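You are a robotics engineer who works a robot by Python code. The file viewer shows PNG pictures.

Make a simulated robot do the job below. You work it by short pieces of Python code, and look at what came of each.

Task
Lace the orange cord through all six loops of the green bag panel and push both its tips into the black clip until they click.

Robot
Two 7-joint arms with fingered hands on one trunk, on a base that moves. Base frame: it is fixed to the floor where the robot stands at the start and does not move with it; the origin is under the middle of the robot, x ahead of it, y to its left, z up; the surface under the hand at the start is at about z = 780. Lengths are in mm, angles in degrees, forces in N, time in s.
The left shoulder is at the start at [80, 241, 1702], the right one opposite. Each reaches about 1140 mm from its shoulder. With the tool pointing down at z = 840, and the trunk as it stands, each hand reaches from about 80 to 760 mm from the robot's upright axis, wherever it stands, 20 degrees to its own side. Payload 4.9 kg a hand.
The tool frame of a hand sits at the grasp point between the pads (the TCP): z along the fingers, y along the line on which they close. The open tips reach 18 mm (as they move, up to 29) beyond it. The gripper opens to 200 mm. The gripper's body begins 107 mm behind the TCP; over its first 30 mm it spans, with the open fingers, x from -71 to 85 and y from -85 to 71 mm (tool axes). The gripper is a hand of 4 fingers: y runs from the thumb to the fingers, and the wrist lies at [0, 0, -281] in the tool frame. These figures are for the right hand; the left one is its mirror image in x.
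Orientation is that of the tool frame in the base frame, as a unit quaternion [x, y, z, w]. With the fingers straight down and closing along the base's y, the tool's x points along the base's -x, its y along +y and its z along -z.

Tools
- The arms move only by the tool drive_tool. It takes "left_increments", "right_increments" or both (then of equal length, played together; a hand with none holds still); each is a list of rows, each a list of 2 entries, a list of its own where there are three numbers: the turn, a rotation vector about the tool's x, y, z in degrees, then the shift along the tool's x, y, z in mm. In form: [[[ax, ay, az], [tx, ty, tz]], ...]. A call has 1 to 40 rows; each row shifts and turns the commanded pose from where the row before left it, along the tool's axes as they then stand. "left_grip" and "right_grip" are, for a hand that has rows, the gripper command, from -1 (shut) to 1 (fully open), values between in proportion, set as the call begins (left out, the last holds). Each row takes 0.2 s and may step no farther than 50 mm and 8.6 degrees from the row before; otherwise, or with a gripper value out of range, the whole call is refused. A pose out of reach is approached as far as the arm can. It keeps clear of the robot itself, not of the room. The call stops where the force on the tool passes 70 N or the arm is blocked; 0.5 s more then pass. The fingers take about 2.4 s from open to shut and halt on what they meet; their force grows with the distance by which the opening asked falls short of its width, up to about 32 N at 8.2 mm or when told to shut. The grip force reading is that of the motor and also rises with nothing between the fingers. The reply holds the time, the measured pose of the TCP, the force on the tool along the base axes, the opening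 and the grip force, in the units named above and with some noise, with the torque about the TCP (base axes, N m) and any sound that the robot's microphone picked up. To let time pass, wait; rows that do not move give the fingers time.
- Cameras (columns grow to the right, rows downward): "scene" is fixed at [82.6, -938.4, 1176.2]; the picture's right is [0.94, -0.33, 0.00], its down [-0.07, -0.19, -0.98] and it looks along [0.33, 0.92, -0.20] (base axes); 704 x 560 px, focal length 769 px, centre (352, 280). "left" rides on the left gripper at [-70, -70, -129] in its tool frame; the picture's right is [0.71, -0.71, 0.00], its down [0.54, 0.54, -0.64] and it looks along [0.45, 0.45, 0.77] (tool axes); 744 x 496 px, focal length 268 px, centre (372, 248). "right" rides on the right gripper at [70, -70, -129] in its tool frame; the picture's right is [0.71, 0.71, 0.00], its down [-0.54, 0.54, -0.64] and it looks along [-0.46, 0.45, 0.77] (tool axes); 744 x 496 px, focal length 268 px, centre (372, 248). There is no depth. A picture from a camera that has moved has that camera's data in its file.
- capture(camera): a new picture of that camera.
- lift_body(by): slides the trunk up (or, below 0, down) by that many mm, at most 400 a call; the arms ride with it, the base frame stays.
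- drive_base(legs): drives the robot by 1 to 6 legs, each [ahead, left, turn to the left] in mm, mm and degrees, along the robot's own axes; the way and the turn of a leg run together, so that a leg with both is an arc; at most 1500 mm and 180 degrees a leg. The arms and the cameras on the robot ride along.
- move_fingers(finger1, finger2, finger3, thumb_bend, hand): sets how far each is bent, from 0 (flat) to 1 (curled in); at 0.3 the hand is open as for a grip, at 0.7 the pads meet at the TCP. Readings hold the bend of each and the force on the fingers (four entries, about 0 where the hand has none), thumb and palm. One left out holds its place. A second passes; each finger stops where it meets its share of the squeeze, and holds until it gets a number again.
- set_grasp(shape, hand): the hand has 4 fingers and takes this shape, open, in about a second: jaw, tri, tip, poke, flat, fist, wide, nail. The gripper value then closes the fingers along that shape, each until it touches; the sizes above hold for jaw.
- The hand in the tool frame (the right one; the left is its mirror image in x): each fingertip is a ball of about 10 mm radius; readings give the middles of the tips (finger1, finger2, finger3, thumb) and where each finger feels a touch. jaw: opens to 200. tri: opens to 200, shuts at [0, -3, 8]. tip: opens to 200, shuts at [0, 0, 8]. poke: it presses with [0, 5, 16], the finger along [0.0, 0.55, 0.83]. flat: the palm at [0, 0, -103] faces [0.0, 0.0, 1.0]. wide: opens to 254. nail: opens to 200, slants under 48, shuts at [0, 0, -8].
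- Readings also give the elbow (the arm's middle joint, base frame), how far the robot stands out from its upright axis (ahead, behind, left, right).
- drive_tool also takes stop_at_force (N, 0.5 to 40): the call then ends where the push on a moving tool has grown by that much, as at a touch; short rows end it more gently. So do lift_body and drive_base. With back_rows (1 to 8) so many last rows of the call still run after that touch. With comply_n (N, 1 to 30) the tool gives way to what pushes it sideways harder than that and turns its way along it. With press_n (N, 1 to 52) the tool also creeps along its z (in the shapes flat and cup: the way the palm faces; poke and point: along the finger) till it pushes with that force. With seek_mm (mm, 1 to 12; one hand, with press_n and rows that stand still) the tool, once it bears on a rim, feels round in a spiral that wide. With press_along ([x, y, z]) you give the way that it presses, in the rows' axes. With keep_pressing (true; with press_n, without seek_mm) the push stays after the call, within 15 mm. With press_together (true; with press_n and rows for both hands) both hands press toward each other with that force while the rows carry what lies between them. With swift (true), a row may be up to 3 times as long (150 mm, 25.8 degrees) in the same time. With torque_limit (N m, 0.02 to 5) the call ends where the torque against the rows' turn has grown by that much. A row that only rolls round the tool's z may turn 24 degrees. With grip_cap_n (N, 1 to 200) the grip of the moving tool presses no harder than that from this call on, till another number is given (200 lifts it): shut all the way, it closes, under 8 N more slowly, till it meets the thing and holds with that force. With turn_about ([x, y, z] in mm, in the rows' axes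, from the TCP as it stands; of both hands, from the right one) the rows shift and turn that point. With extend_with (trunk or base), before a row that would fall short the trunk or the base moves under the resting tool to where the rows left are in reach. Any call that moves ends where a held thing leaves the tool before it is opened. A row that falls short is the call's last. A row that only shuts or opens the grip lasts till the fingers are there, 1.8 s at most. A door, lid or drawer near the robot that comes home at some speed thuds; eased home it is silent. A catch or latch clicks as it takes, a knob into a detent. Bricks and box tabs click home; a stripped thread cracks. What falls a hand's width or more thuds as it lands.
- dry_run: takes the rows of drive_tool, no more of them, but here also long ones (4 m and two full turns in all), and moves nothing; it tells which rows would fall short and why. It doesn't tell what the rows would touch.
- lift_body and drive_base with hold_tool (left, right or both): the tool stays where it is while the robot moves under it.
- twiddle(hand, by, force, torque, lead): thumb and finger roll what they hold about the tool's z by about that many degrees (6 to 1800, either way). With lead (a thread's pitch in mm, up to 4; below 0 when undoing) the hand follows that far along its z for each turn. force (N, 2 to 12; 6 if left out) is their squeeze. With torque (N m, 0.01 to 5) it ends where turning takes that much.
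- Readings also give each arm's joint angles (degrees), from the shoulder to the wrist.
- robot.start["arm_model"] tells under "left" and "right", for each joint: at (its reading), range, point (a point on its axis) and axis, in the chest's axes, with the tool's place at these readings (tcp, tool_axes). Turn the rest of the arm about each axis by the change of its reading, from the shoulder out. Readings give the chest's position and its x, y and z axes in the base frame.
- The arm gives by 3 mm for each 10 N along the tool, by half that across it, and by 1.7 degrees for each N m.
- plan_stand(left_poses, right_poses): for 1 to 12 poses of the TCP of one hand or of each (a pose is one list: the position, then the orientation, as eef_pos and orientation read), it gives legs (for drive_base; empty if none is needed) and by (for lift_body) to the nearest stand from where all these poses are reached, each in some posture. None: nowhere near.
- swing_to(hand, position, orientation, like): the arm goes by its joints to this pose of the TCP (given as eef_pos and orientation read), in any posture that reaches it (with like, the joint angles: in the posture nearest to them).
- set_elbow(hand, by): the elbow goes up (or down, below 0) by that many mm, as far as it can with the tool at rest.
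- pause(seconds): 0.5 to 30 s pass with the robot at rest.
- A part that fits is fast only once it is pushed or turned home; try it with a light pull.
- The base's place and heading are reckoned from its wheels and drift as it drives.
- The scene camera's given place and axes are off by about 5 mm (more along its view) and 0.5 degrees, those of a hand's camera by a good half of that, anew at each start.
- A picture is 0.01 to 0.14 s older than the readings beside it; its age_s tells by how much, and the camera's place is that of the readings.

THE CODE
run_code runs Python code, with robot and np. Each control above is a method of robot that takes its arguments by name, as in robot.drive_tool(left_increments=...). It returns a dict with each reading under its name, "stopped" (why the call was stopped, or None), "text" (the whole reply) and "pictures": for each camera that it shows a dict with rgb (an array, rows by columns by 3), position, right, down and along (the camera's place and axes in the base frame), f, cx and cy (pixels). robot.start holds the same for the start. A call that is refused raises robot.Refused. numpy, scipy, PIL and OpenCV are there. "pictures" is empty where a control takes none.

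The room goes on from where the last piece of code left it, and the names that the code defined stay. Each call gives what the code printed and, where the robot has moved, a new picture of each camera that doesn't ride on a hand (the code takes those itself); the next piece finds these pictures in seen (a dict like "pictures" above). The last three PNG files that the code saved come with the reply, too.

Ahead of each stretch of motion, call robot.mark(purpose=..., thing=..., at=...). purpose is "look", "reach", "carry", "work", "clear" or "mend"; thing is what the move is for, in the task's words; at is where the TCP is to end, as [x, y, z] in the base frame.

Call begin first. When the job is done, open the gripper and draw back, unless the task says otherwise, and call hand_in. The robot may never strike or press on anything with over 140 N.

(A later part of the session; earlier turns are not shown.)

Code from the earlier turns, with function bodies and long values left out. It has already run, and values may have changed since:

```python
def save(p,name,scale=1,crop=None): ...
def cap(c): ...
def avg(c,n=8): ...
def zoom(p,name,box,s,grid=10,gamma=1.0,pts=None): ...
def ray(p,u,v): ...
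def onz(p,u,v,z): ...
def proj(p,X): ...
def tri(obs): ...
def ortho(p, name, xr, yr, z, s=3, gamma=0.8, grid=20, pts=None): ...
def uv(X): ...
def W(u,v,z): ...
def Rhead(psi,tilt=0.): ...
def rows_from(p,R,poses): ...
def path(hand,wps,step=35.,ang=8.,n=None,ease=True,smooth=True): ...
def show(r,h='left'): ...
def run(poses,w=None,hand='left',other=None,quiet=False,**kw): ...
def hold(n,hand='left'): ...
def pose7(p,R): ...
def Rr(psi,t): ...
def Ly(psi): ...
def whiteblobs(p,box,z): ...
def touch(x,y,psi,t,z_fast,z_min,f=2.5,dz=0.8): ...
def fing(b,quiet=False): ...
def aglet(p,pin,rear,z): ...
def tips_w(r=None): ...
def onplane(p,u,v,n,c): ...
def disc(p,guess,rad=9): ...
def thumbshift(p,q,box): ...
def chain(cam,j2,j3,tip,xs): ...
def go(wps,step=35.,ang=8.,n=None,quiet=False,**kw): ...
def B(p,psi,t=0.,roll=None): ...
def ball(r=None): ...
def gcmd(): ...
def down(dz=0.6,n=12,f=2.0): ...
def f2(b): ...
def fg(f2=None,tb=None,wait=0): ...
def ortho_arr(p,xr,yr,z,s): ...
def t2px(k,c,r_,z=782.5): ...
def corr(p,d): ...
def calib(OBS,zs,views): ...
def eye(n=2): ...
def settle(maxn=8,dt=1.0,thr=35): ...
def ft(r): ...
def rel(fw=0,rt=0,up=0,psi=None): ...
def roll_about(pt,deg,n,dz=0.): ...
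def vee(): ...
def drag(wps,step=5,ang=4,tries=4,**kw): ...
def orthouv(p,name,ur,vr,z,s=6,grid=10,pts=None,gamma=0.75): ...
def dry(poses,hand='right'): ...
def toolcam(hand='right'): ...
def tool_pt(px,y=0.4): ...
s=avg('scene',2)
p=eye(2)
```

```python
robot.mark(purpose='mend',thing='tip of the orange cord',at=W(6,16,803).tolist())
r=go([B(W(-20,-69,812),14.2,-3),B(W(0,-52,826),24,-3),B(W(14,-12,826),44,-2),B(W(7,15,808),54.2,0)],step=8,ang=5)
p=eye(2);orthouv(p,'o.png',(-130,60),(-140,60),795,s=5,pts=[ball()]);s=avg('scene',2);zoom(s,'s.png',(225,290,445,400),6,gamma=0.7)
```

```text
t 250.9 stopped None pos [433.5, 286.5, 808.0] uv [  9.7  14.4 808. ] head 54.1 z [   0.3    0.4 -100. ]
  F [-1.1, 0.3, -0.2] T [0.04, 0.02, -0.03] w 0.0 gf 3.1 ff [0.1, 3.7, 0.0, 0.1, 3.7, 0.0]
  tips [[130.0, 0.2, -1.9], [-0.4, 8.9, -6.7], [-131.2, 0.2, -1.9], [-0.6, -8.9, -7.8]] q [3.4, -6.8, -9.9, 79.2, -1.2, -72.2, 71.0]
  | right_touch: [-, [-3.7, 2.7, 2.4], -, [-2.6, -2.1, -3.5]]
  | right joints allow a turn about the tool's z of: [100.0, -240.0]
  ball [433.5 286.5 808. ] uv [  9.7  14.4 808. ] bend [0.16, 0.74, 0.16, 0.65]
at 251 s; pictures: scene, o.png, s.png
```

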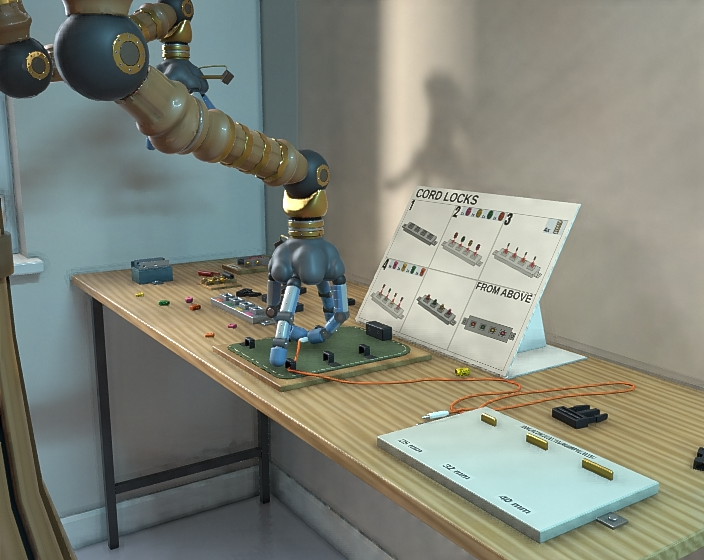

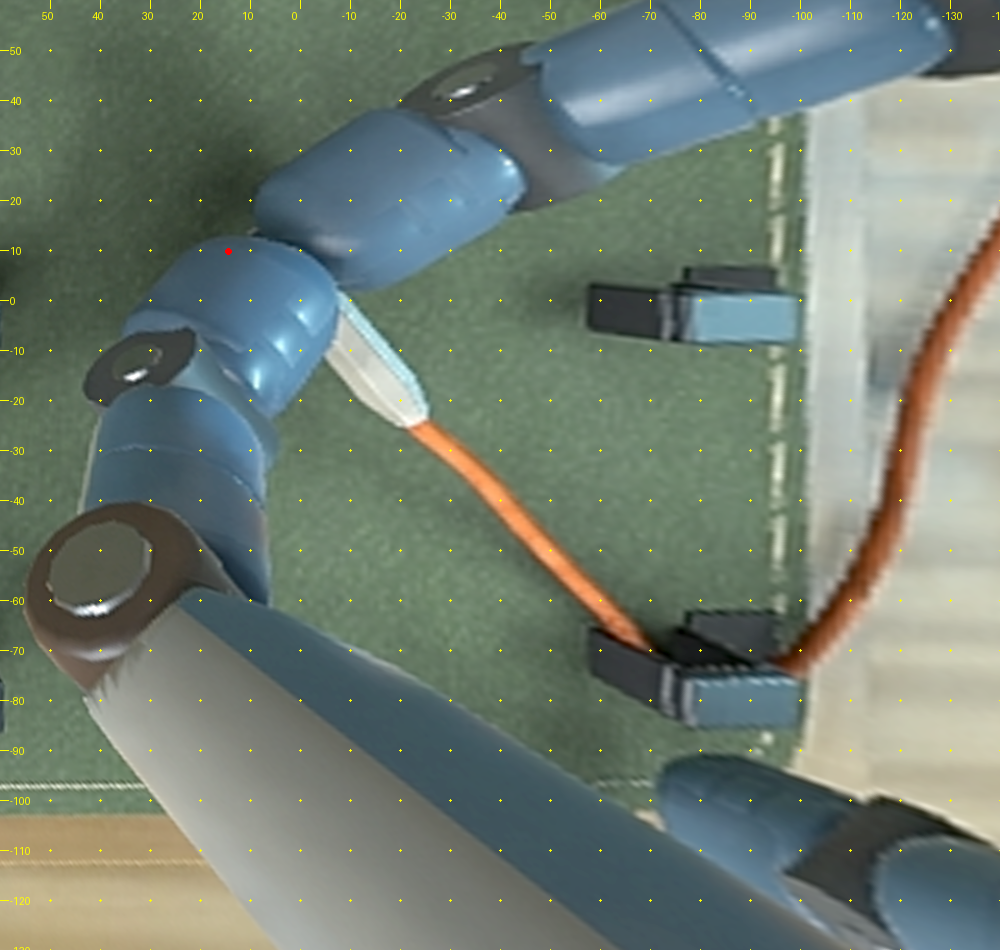

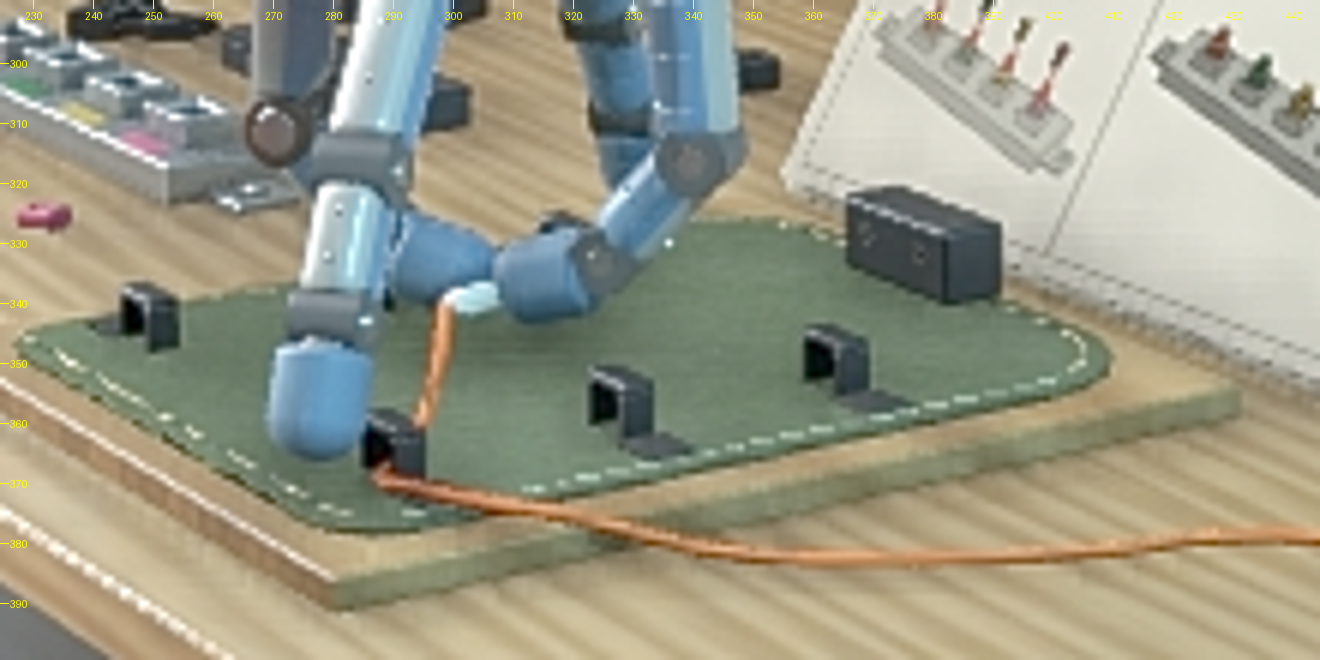

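```python
r=go([B(W(5,13.5,801.5),54.2,0)],step=3,quiet=True,stop_at_force=2.5)
r=run([B(W(5,13.5,801.3),54.2,0),B(W(5,13.5,800.5),54.2,0),B(W(5,13.5,799),54.2,0),B(W(5,13.5,797.5),54.2,0)],hand='right',w=14)
settle(5,0.6)
p=eye(2);orthouv(p,'o.png',(-90,60),(-100,60),796.5,s=6,pts=[ball()])
```

```text
ball [430.6 283.8 801.6] uv [  6.2  12.4 801.6] bend [0.16, 0.74, 0.16, 0.65]
t 253.2 stopped None pos [428.7, 283.7, 797.2] uv [  4.4  12.8 797.2] head 54.2 z [   0.4    0.2 -100. ]
  F [0.7, 0.4, -0.7] T [0.02, -0.01, -0.02] w 14.7 gf 0.1 ff [0.0, 0.0, 0.0, 0.0, 0.0, 0.0]
  tips [[143.3, 0.3, -11.2], [0.0, 16.9, -8.0], [-142.7, 0.2, -11.4], [0.2, -16.7, -7.8]] q [3.4, -6.6, -10.0, 77.4, -1.2, -70.6, 71.1]
  | right joints allow a turn about the tool's z of: [100.0, -240.0]
253.9 10147
254.7 1510
255.4 208
256.2 411
256.9 594
at 257 s; pictures: scene, o.png
```

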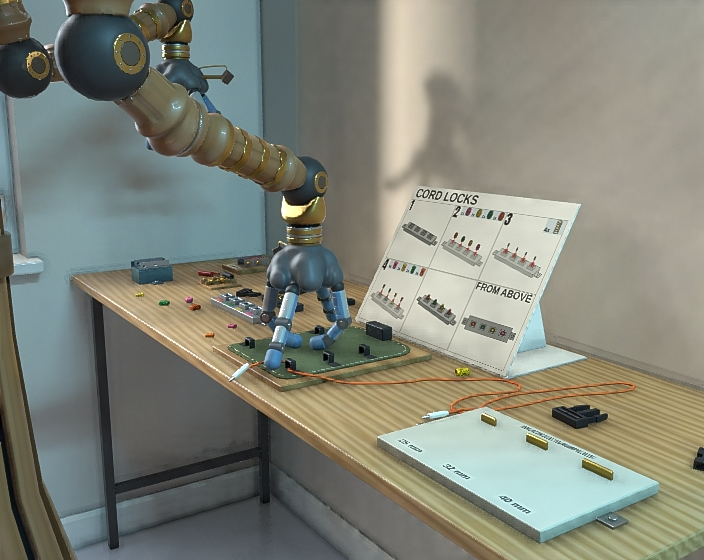

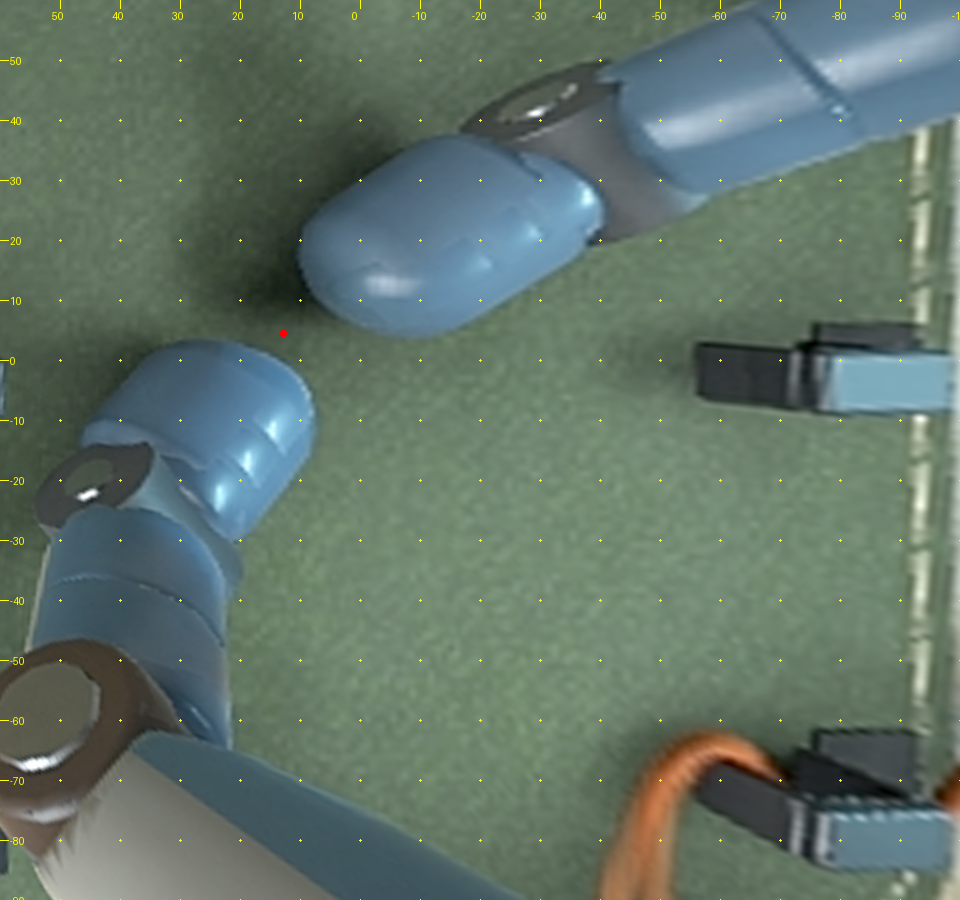

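```python
s=cap('scene');zoom(s,'s0.png',(200,320,330,410),8,gamma=0.7)
settle(10,1.0)
s=avg('scene',3);zoom(s,'s.png',(200,320,330,410),8,gamma=0.7);p=eye(2);save(p,'r.png',2)
```

```text
259.1 0
at 259 s; pictures: scene, s0.png, s.png, r.png
```

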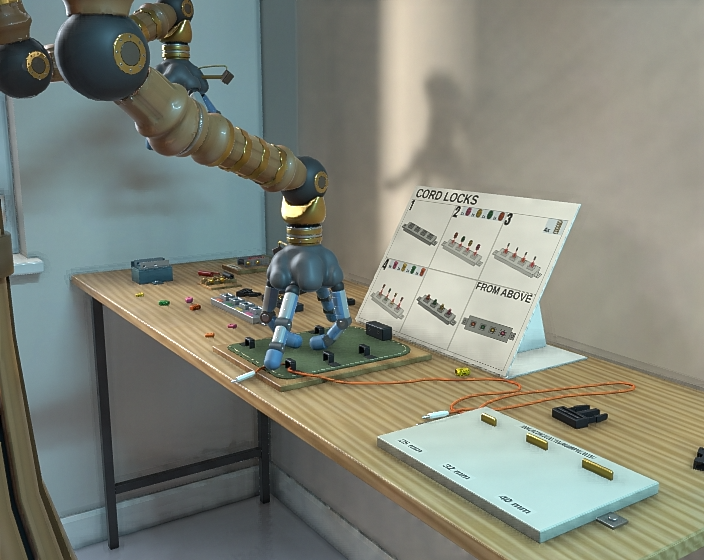

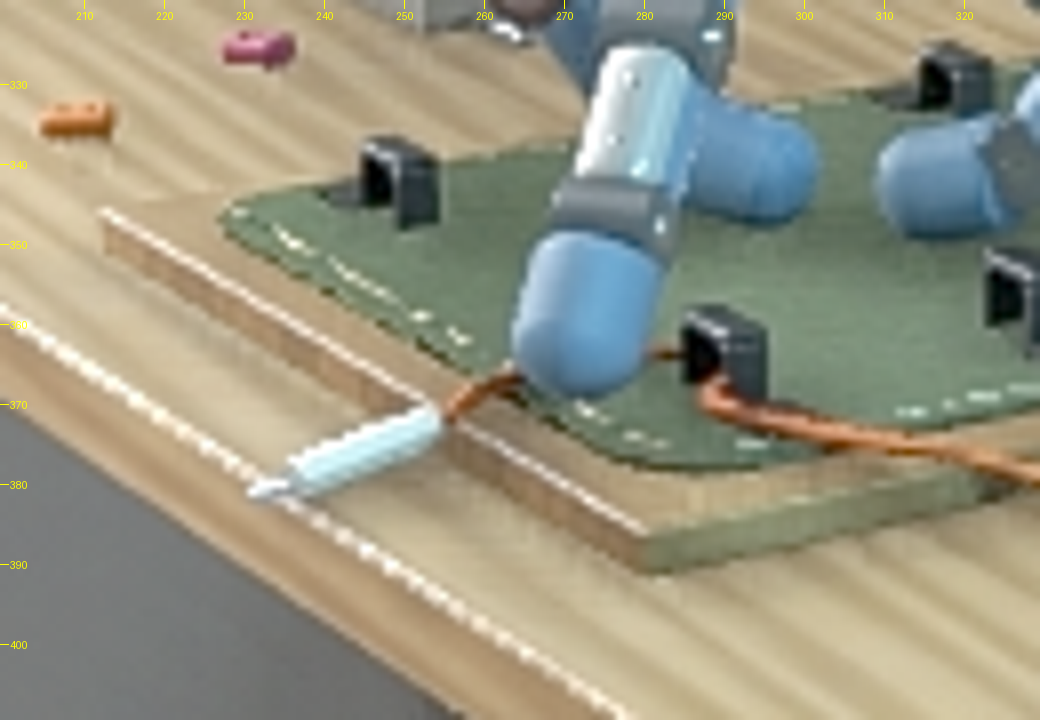

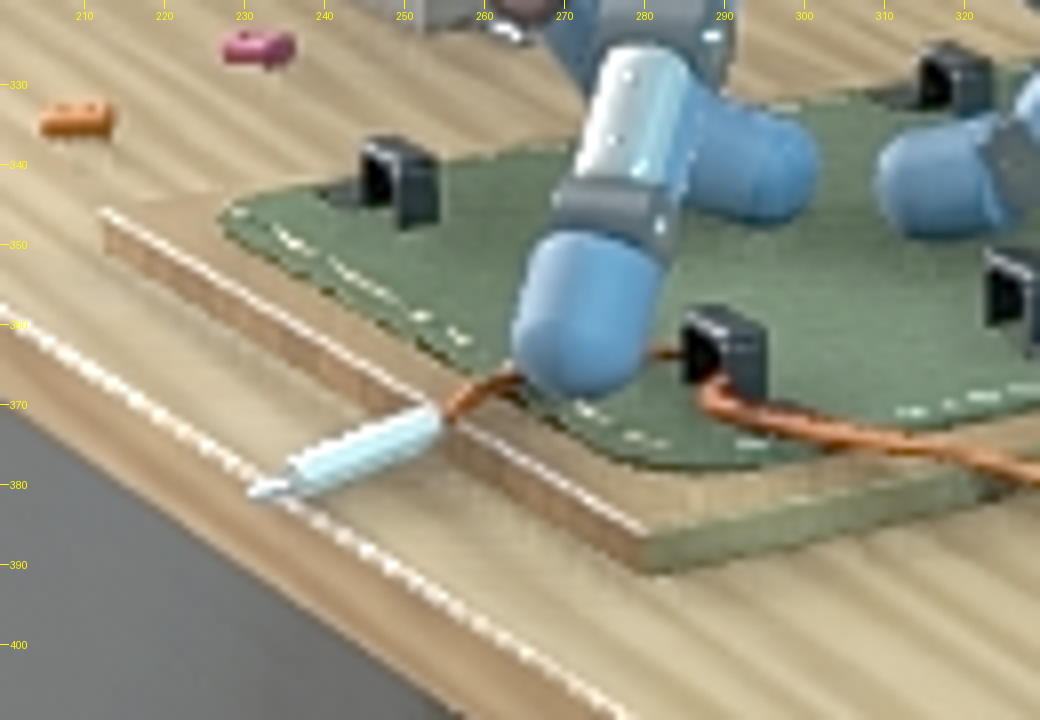

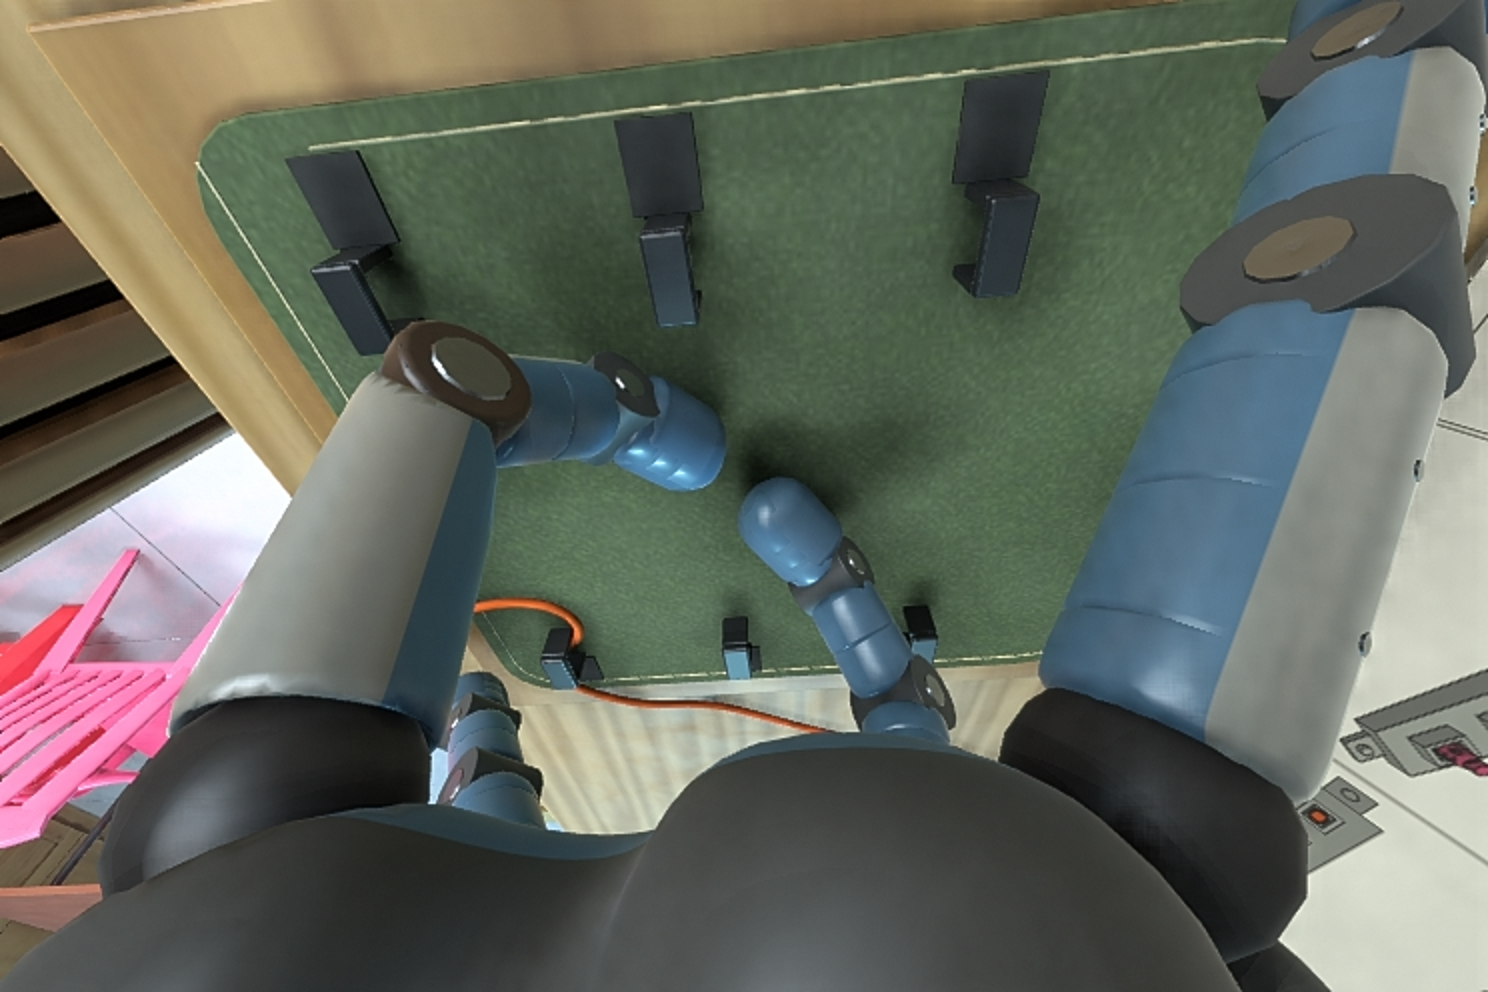

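```python
for z in (793,795,797): print(z,uv(onz(s,254,372.5,z)))
for z in (779,781,783): print(z,uv(onz(s,230.5,381,z)))
print(uv(onz(s,280,386,791)),uv(onz(s,212,345.5,791)),uv(onz(s,240,385,780)),uv(onz(s,286,367.5,793)))
dry([B(W(-20,0,845),80),B(W(-90,-25,845),150),B(W(-122,-35,830),194,10),B(W(-124,-35,790),194,18)])
```

```text
793 [-121.7  -42.4  793. ]
795 [-124.4  -47.9  795. ]
797 [-127.   -53.3  797. ]
779 [-152.7  -21.7  779. ]
781 [-155.1  -27.1  781. ]
783 [-157.5  -32.5  783. ]
[-115.2 -115.7  791. ] [-113.5  139.4  791. ] [-149.7  -49.8  780. ] [-67.8 -48.  793. ]
every row is in reach
right fingertips at the last pose, as now bent (base frame): [[177.0, 172.0, 756.0], [309.0, 222.0, 797.0], [446.0, 239.0, 847.0], [317.0, 189.0, 797.0]]
at 259 s; pictures: scene
```

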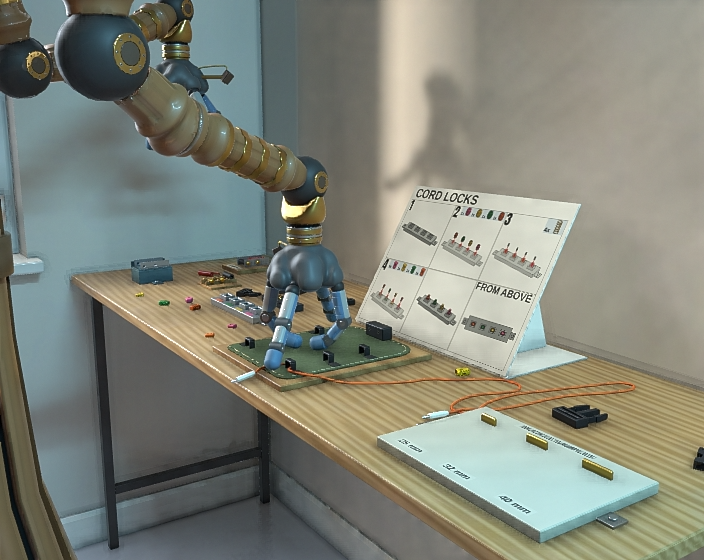

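```python
robot.mark(purpose='mend',thing='tip of the orange cord',at=W(-132,-50,822).tolist())
r=go([B(W(2,11,825),58),B(W(-30,-5,848),95),B(W(-100,-35,845),155,4),B(W(-130,-50,824),180,10)],step=22,ang=8,w=20)
p=eye(3);save(p,'r.png',2);orthouv(p,'o.png',(-180,-50),(-110,10),788,s=7,pts=[ball()]);s=avg('scene',3)
```

```text
t 263.3 stopped None pos [313.0, 189.0, 825.0] uv [-131.   -50.6  825. ] head -179.9 z [ 17.3   0.  -98.5]
  F [-0.3, 0.1, 1.6] T [0.02, 0.02, 0.03] w 20.4 gf 0.1 ff [0.0, 0.0, 0.0, 0.0, 0.0, 0.1]
  tips [[146.3, 0.3, -13.4], [-0.4, 20.2, -8.1], [-145.8, 0.1, -13.4], [-0.1, -19.7, -8.0]] q [-23.2, -29.9, 3.1, 97.8, -7.0, -61.3, -38.1]
  | right joints allow a turn about the tool's z of: [80.0, -190.0]
  ball [313. 189. 825.] uv [-131.   -50.6  825. ] bend [0.0, 0.72, 0.0, 0.61]
at 263 s; pictures: scene, r.png, o.png
```

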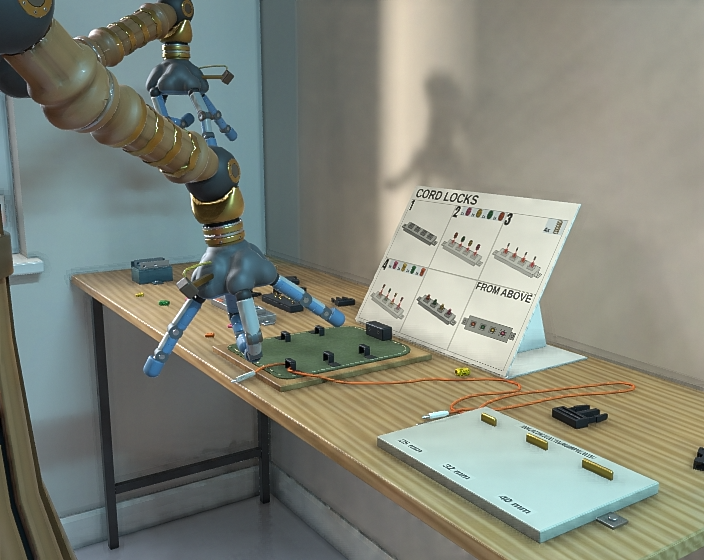

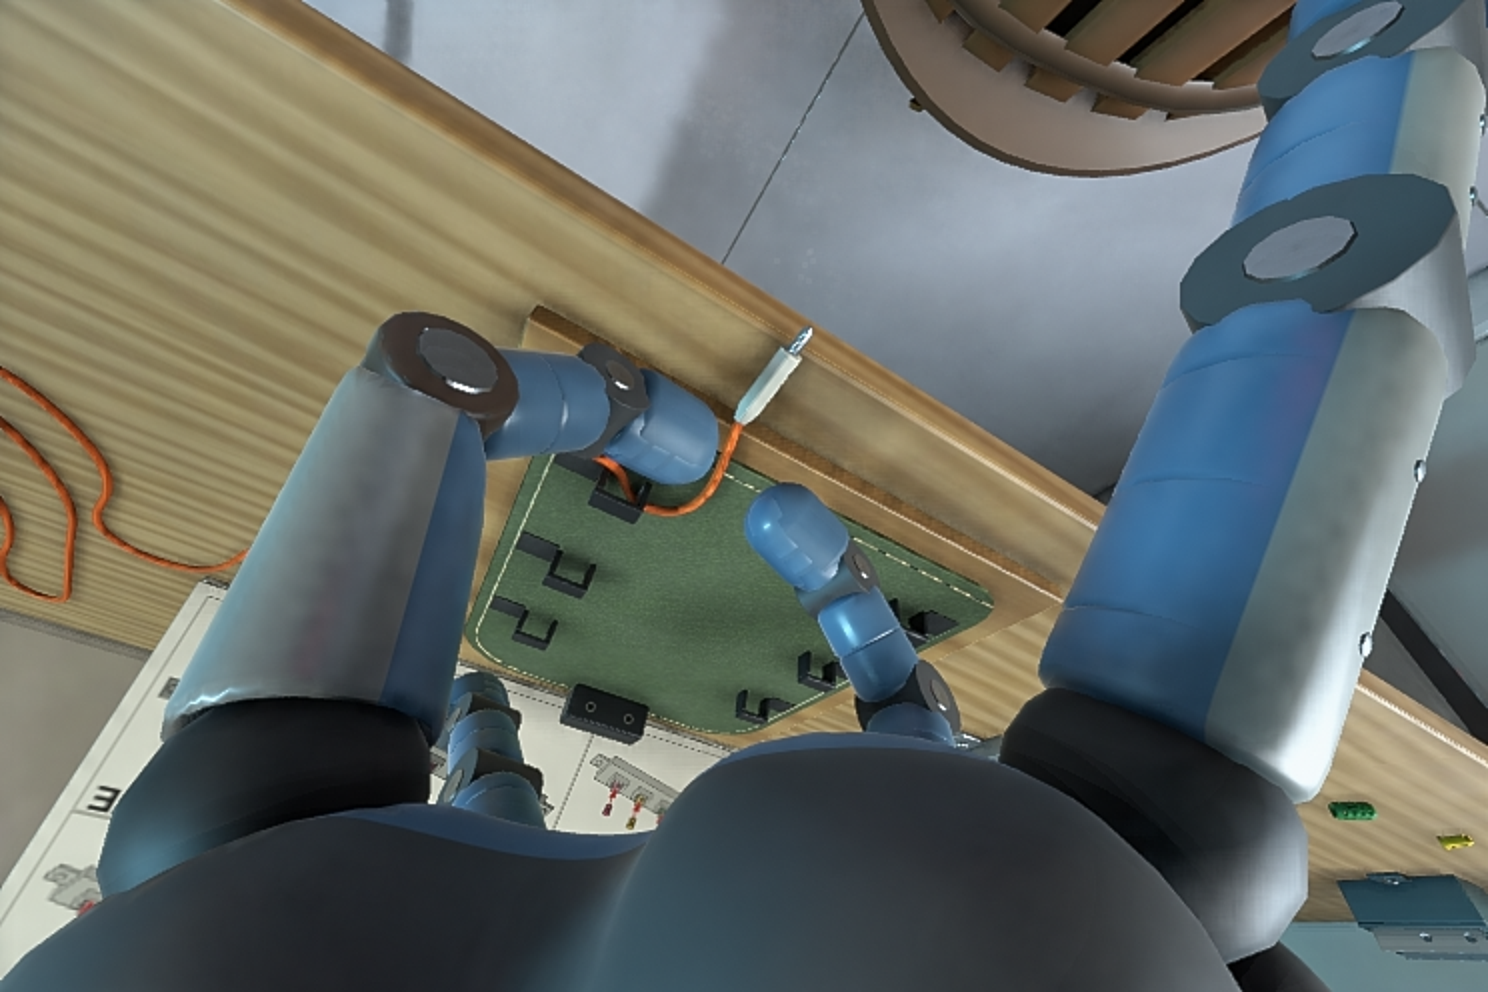

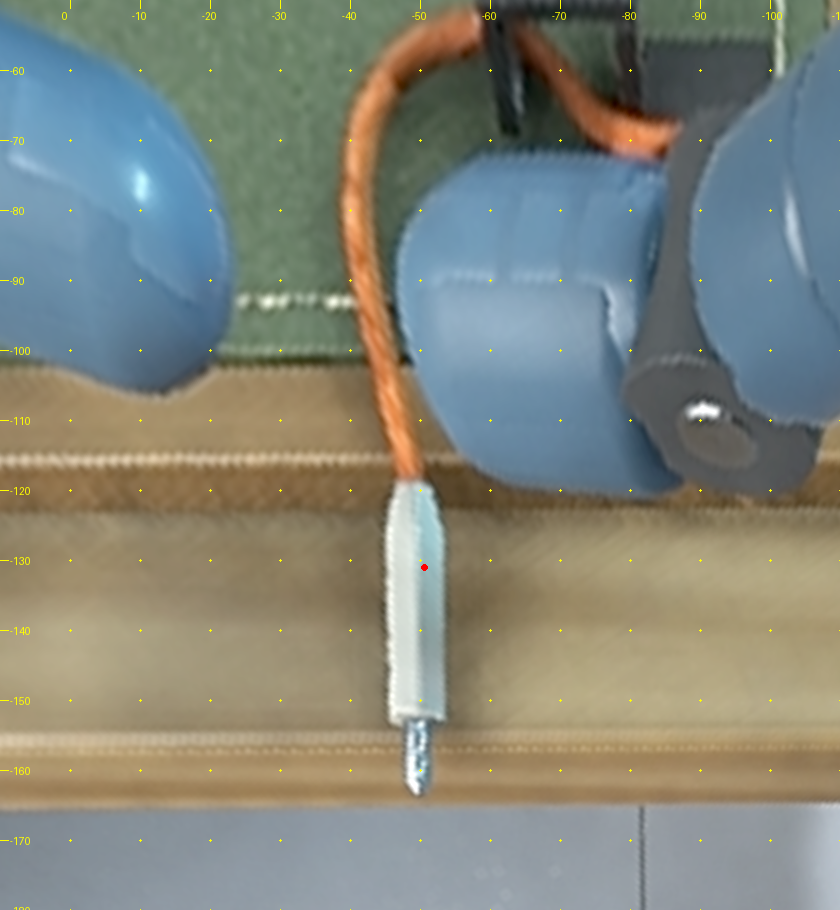

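```python
zoom(p,'z.png',(340,150,430,240),10,gamma=0.8,grid=5)
for z in (783,784,785,786):
    f=onz(p,395,177.5,z);print('front',uv(f),'pin',uv(onz(p,405,163.5,z-3)))
f=onz(p,395,177.5,784.3)
for z in (788,790,792,794,796):
    b=onz(p,370,211,z);print('rear',uv(b),np.linalg.norm(b-f).round(1))
print(uv(p['position']))
print('corner top',uv(onz(p,269,153,791)),'corner bottom',uv(onz(p,268,160,780)))
for z in (780,791): print(z,uv(onz(p,400,222,z)),uv(onz(p,400,229,z)))
```

```text
front [-149.2  -47.7  783. ] pin [-159.6  -47.3  780. ]
front [-149.7  -48.   784. ] pin [-160.   -47.6  781. ]
front [-150.3  -48.3  785. ] pin [-160.5  -47.9  782. ]
front [-150.8  -48.6  786. ] pin [-161.   -48.2  783. ]
rear [-119.1  -48.3  788. ] 31.0
rear [-120.7  -49.   790. ] 29.8
rear [-122.2  -49.6  792. ] 28.8
rear [-123.8  -50.2  794. ] 28.0
rear [-125.3  -50.9  796. ] 27.4
[-234.2  -95.3  936.6]
corner top [-123.8 -122.7  791. ] corner bottom [-109.9 -124.   780. ]
780 [-117.4  -21.4  780. ] [-111.4  -17.2  780. ]
791 [-125.6  -26.6  791. ] [-120.   -22.7  791. ]
at 263 s; pictures: z.png
```

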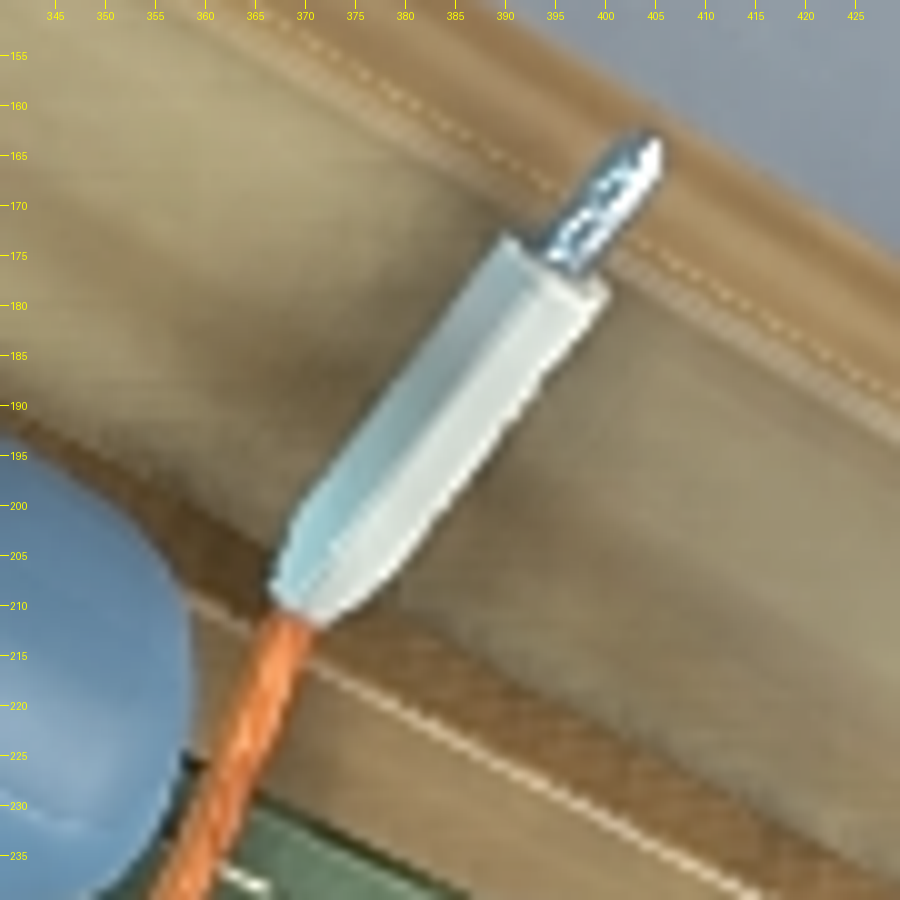

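```python
r=go([B(W(-130.5,-48.5,803),193,8),B(W(-130.5,-48.5,792),193,8)],step=9,ang=6)
p=eye(2);zoom(p,'z.png',(310,170,450,300),6,gamma=0.8);orthouv(p,'o.png',(-175,-95),(-90,-10),787,s=9,pts=[ball()])
```

```text
t 264.7 stopped None pos [313.1, 191.4, 791.2] uv [-130.3  -48.3  791.2] head -167.0 z [ 13.7   3.2 -99. ]
  F [-0.1, -0.8, -0.1] T [-0.04, 0.0, -0.03] w 20.4 gf 0.0 ff [0.1, 0.0, 0.0, 0.0, 0.0, 0.0]
  tips [[146.3, 0.3, -13.4], [-0.4, 20.2, -8.1], [-145.8, 0.1, -13.4], [-0.1, -19.7, -8.0]] q [-28.8, -28.0, 6.8, 91.7, -2.1, -57.4, -50.6]
  | right joints allow a turn about the tool's z of: [100.0, -180.0]
  ball [313.1 191.4 791.2] uv [-130.3  -48.3  791.2] bend [0.0, 0.72, 0.0, 0.61]
at 265 s; pictures: scene, z.png, o.png
```

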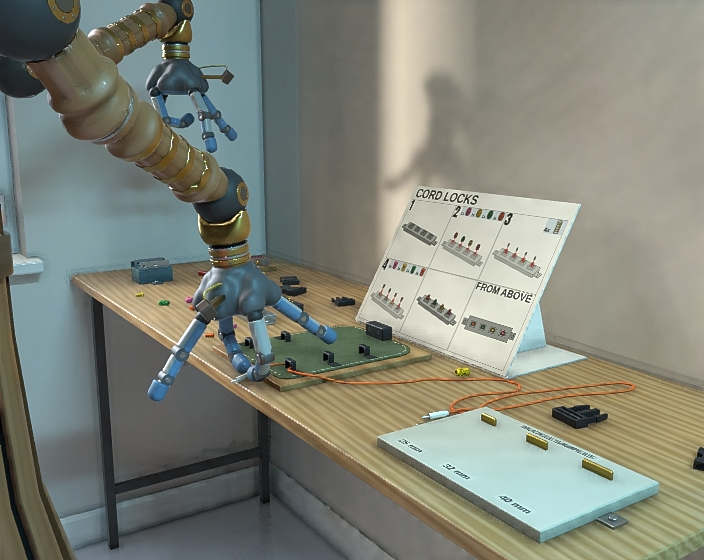

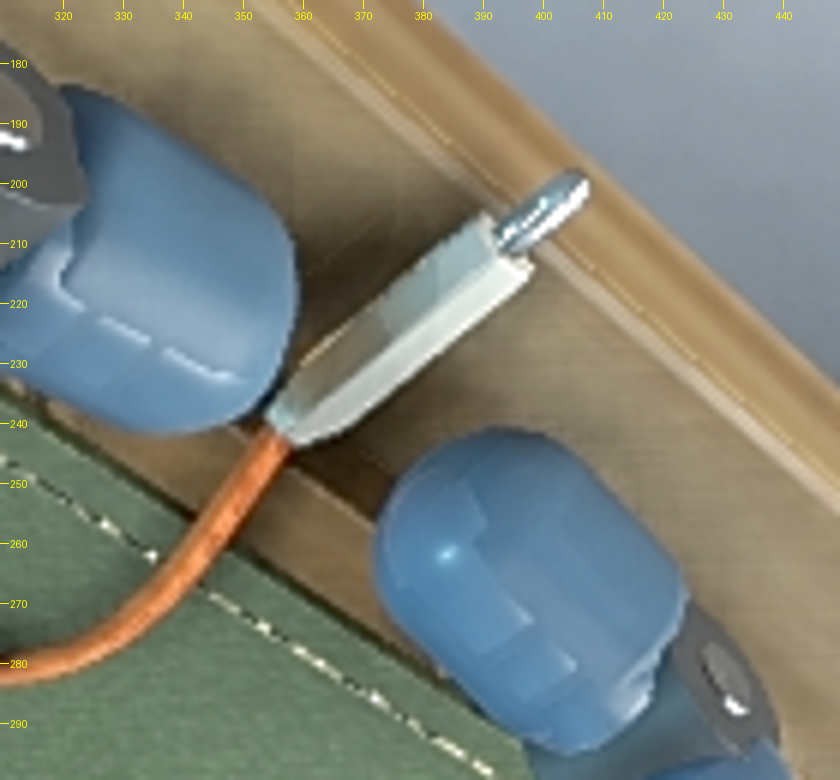

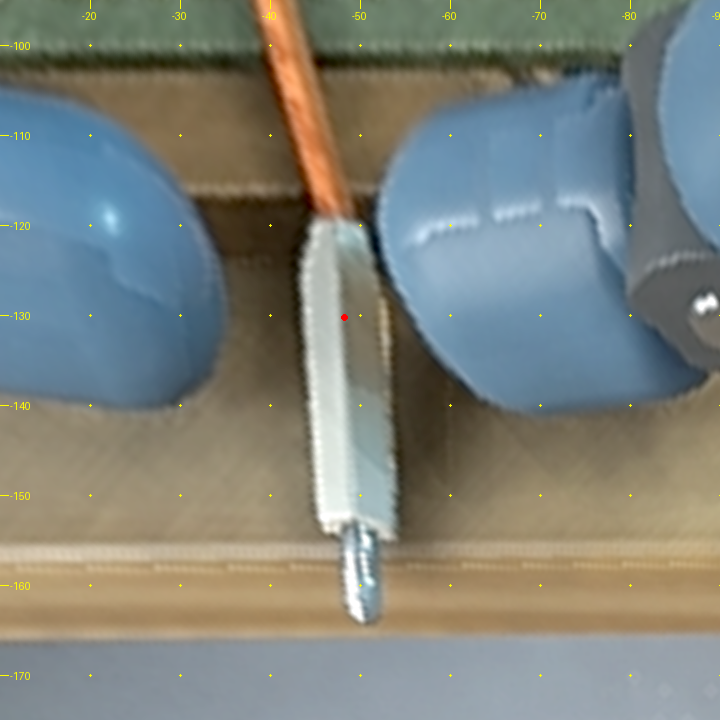

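```python
r=go([B(W(-130.3,-48.4,785.0),193.5,8)],step=1.5,stop_at_force=2)
r=run(hold(5,'right'),hand='right',w=0,grip_cap_n=3.5)
p=eye(2);zoom(p,'z.png',(310,170,450,300),6,gamma=0.8)
```

```text
t 266.0 stopped None pos [313.2, 191.7, 785.0] uv [-130.2  -48.   785. ] head -166.5 z [ 13.7   3.4 -99. ]
  F [0.2, 0.3, 0.0] T [0.02, 0.0, 0.02] w 20.4 gf 0.0 ff [0.0, 0.0, 0.0, 0.1, 0.1, 0.1]
  tips [[146.3, 0.3, -13.4], [-0.4, 20.2, -8.1], [-145.8, 0.1, -13.4], [-0.1, -19.7, -8.0]] q [-29.0, -27.5, 7.0, 90.4, -2.0, -56.5, -51.1]
  | right joints allow a turn about the tool's z of: [100.0, -180.0]
  ball [313.2 191.7 785. ] uv [-130.2  -48.   785. ] bend [0.0, 0.72, 0.0, 0.61]
t 268.0 stopped None pos [312.7, 191.6, 784.9] uv [-130.7  -48.   784.9] head -166.5 z [ 13.7   3.4 -99. ]
  F [-0.3, -0.1, 1.0] T [0.02, 0.01, 0.03] w 2.5 gf 3.0 ff [0.0, 2.7, 0.0, 0.0, 2.8, 0.1]
  tips [[129.1, -0.1, -1.0], [-0.4, 10.5, -8.5], [-130.0, -0.8, -0.9], [0.5, -9.5, -8.1]] q [-29.0, -27.6, 7.0, 90.4, -2.0, -56.5, -51.1]
  | right_touch: [-, [-0.8, 3.9, -4.3], -, [0.0, -2.7, -3.9]]
  | right joints allow a turn about the tool's z of: [100.0, -180.0]
at 268 s; pictures: scene, z.png
```

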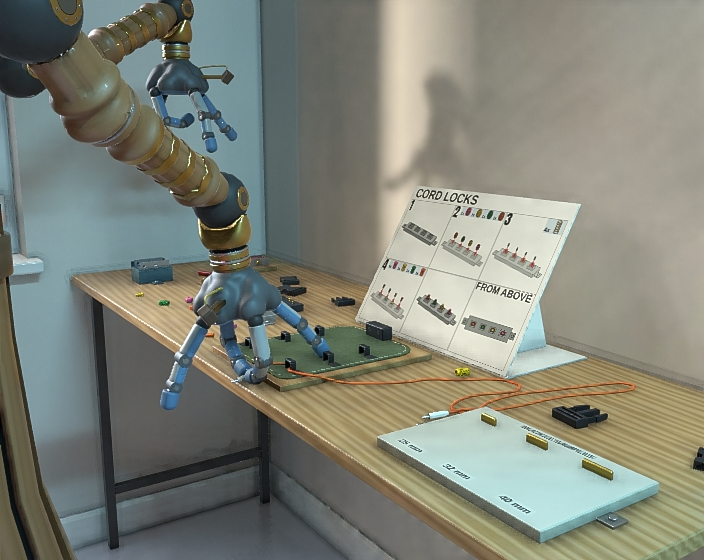

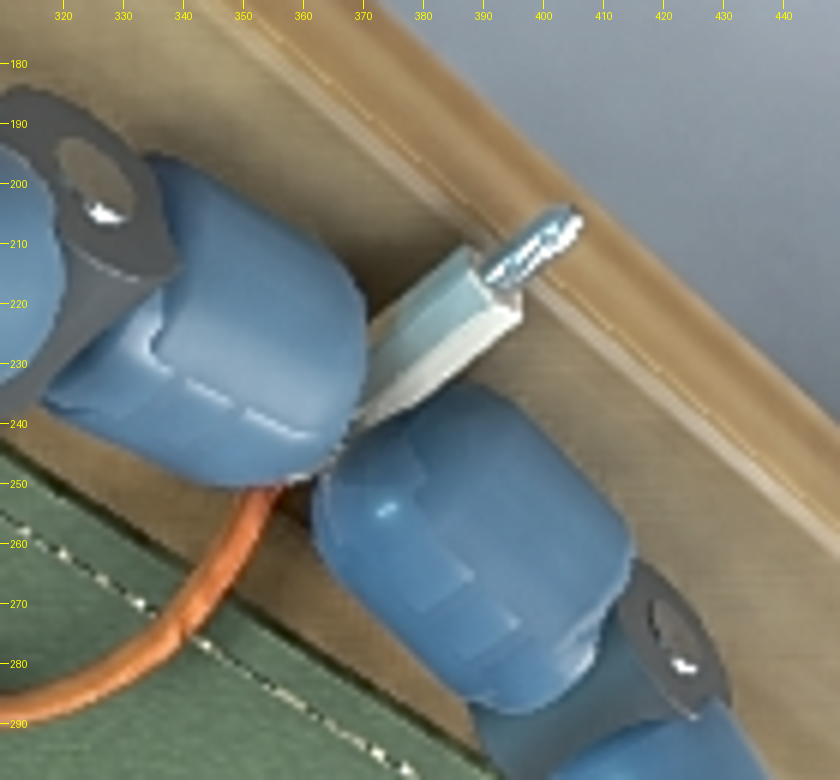

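```python
robot.mark(purpose='carry',thing='tip of the orange cord to loop R2',at=W(-38,-30,815).tolist())
r=go([B(W(-129,-48,795),193.5,8),B(W(-122,-44,815),188,4),B(W(-100,-24,822),150,0),B(W(-70,-14,822),100,0),B(W(-44,-20,821),52,0),B(W(-37,-32,816),22,-2)],step=9,ang=7)
p=eye(2);zoom(p,'z.png',(250,160,470,360),5,gamma=0.7);s=avg('scene',2);zoom(s,'s.png',(225,300,405,400),7,gamma=0.7)
```

```text
t 274.2 stopped None pos [399.3, 228.5, 817.1] uv [-37.7 -33.5 817.1] head 22.1 z [  3.2   1.2 -99.9]
  F [-0.3, 1.3, 0.7] T [-0.03, 0.01, -0.01] w 2.3 gf 3.2 ff [0.1, 2.2, 0.0, 0.1, 2.2, 0.0]
  tips [[129.1, -0.1, -1.0], [0.6, 9.5, -7.7], [-128.4, 0.3, -0.5], [0.0, -10.0, -8.8]] q [13.6, -15.9, -11.6, 88.0, -3.5, -70.4, 94.9]
  | right_touch: [-, [1.1, 2.4, -2.4], -, [0.2, -3.3, -0.8]]
  | right joints allow a turn about the tool's z of: [130.0, -320.0]
  ball [399.3 228.5 817.1] uv [-37.7 -33.5 817.1] bend [0.17, 0.75, 0.17, 0.64]
at 274 s; pictures: scene, z.png, s.png
```

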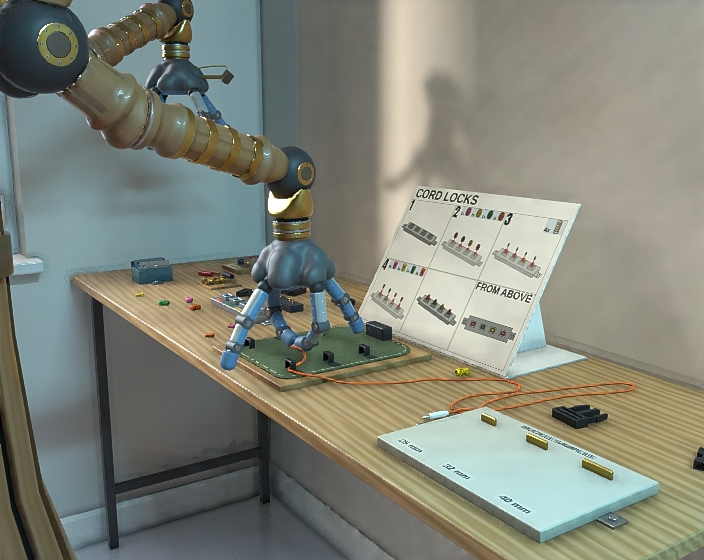

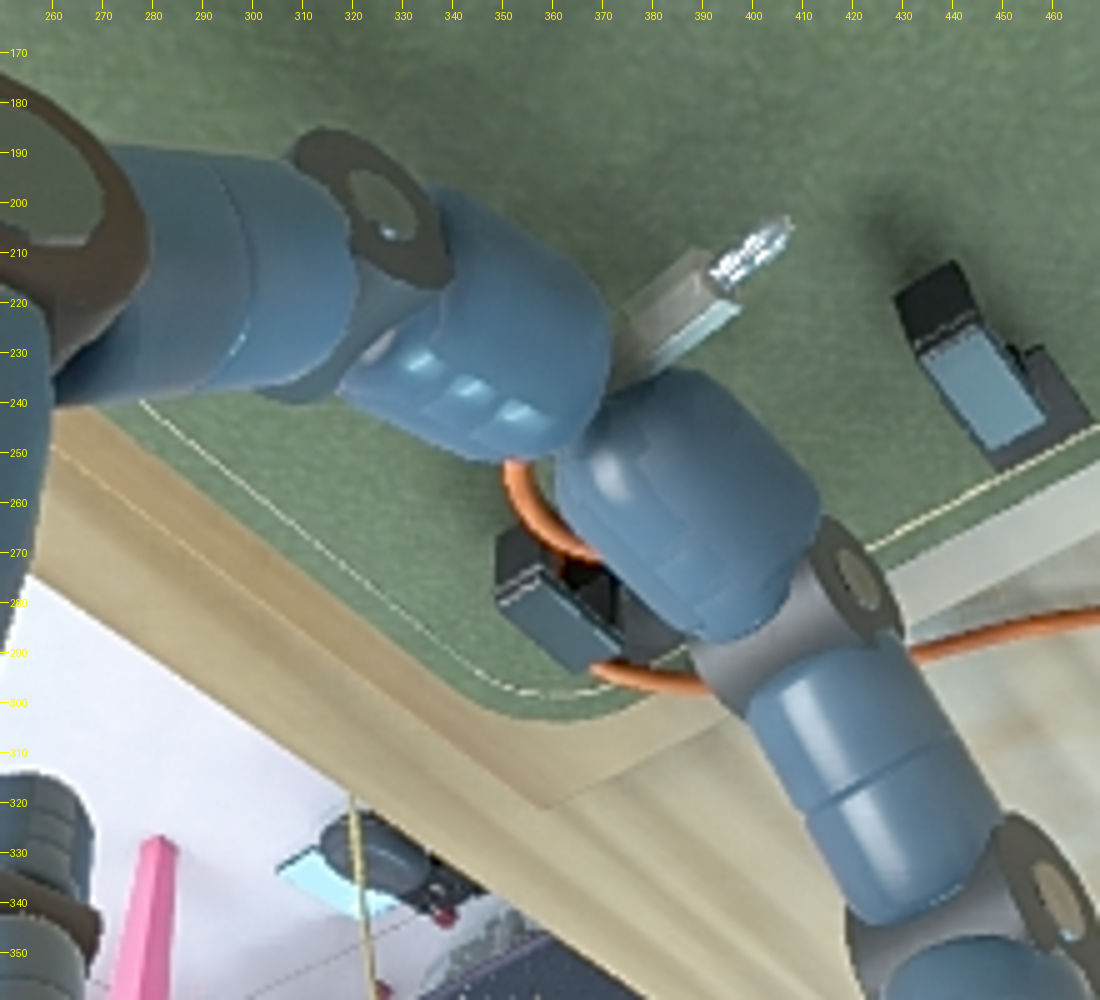

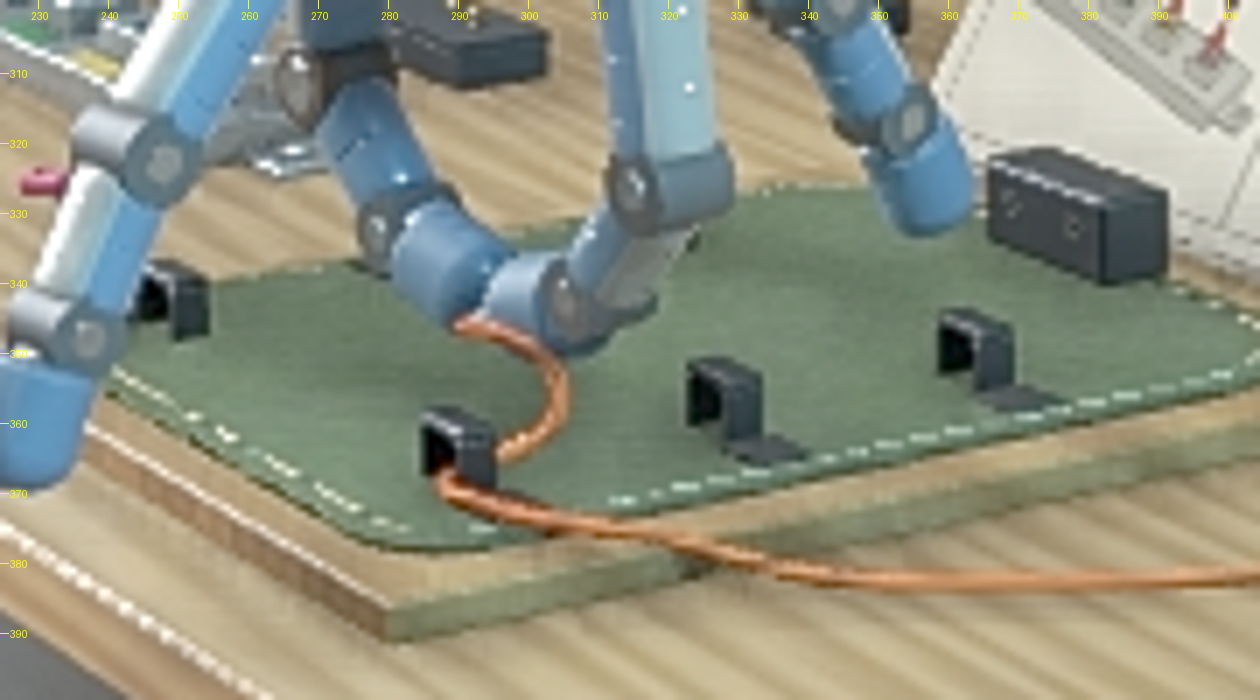

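```python
print(tool_pt((407,203.5),0),tool_pt((393,216),0))
r=go([B(W(-37,-28,806),16,-2.5),B(W(-39,-28,797.5),14.2,-2.5)],step=5,quiet=True,stop_at_force=3)
r=go([B(W(-40,-50,797.3),14.2,-2.5)],step=5)
p=eye(2);zoom(p,'z.png',(250,160,470,360),5,gamma=0.7);s=avg('scene',2);zoom(s,'s.png',(225,300,405,400),7,gamma=0.7)
```

```text
[31.3  0.   1. ] [20.9  0.  -0.2]
  ball [394.8 234.1 798.1] uv [-40.7 -27.  798.1] bend [0.17, 0.75, 0.17, 0.64]
t 277.2 stopped None pos [402.1, 211.7, 796.2] uv [-39.1 -50.5 796.2] head 14.1 z [  4.7   1.4 -99.9]
  F [0.7, -0.1, -0.3] T [0.02, 0.0, 0.0] w 2.3 gf 3.1 ff [0.0, 2.4, 0.0, 0.0, 2.1, 0.0]
  tips [[129.1, -0.1, -1.0], [0.6, 9.5, -7.7], [-128.4, 0.3, -0.5], [0.0, -10.0, -8.8]] q [15.8, -15.9, -10.8, 85.2, -3.5, -66.6, 100.0]
  | right_touch: [-, [0.8, 2.5, -2.3], -, [-0.5, -2.5, -2.0]]
  | right joints allow a turn about the tool's z of: [80.0, -330.0]
  ball [402.1 211.7 796.2] uv [-39.1 -50.5 796.2] bend [0.17, 0.75, 0.17, 0.64]
at 277 s; pictures: scene, z.png, s.png
```

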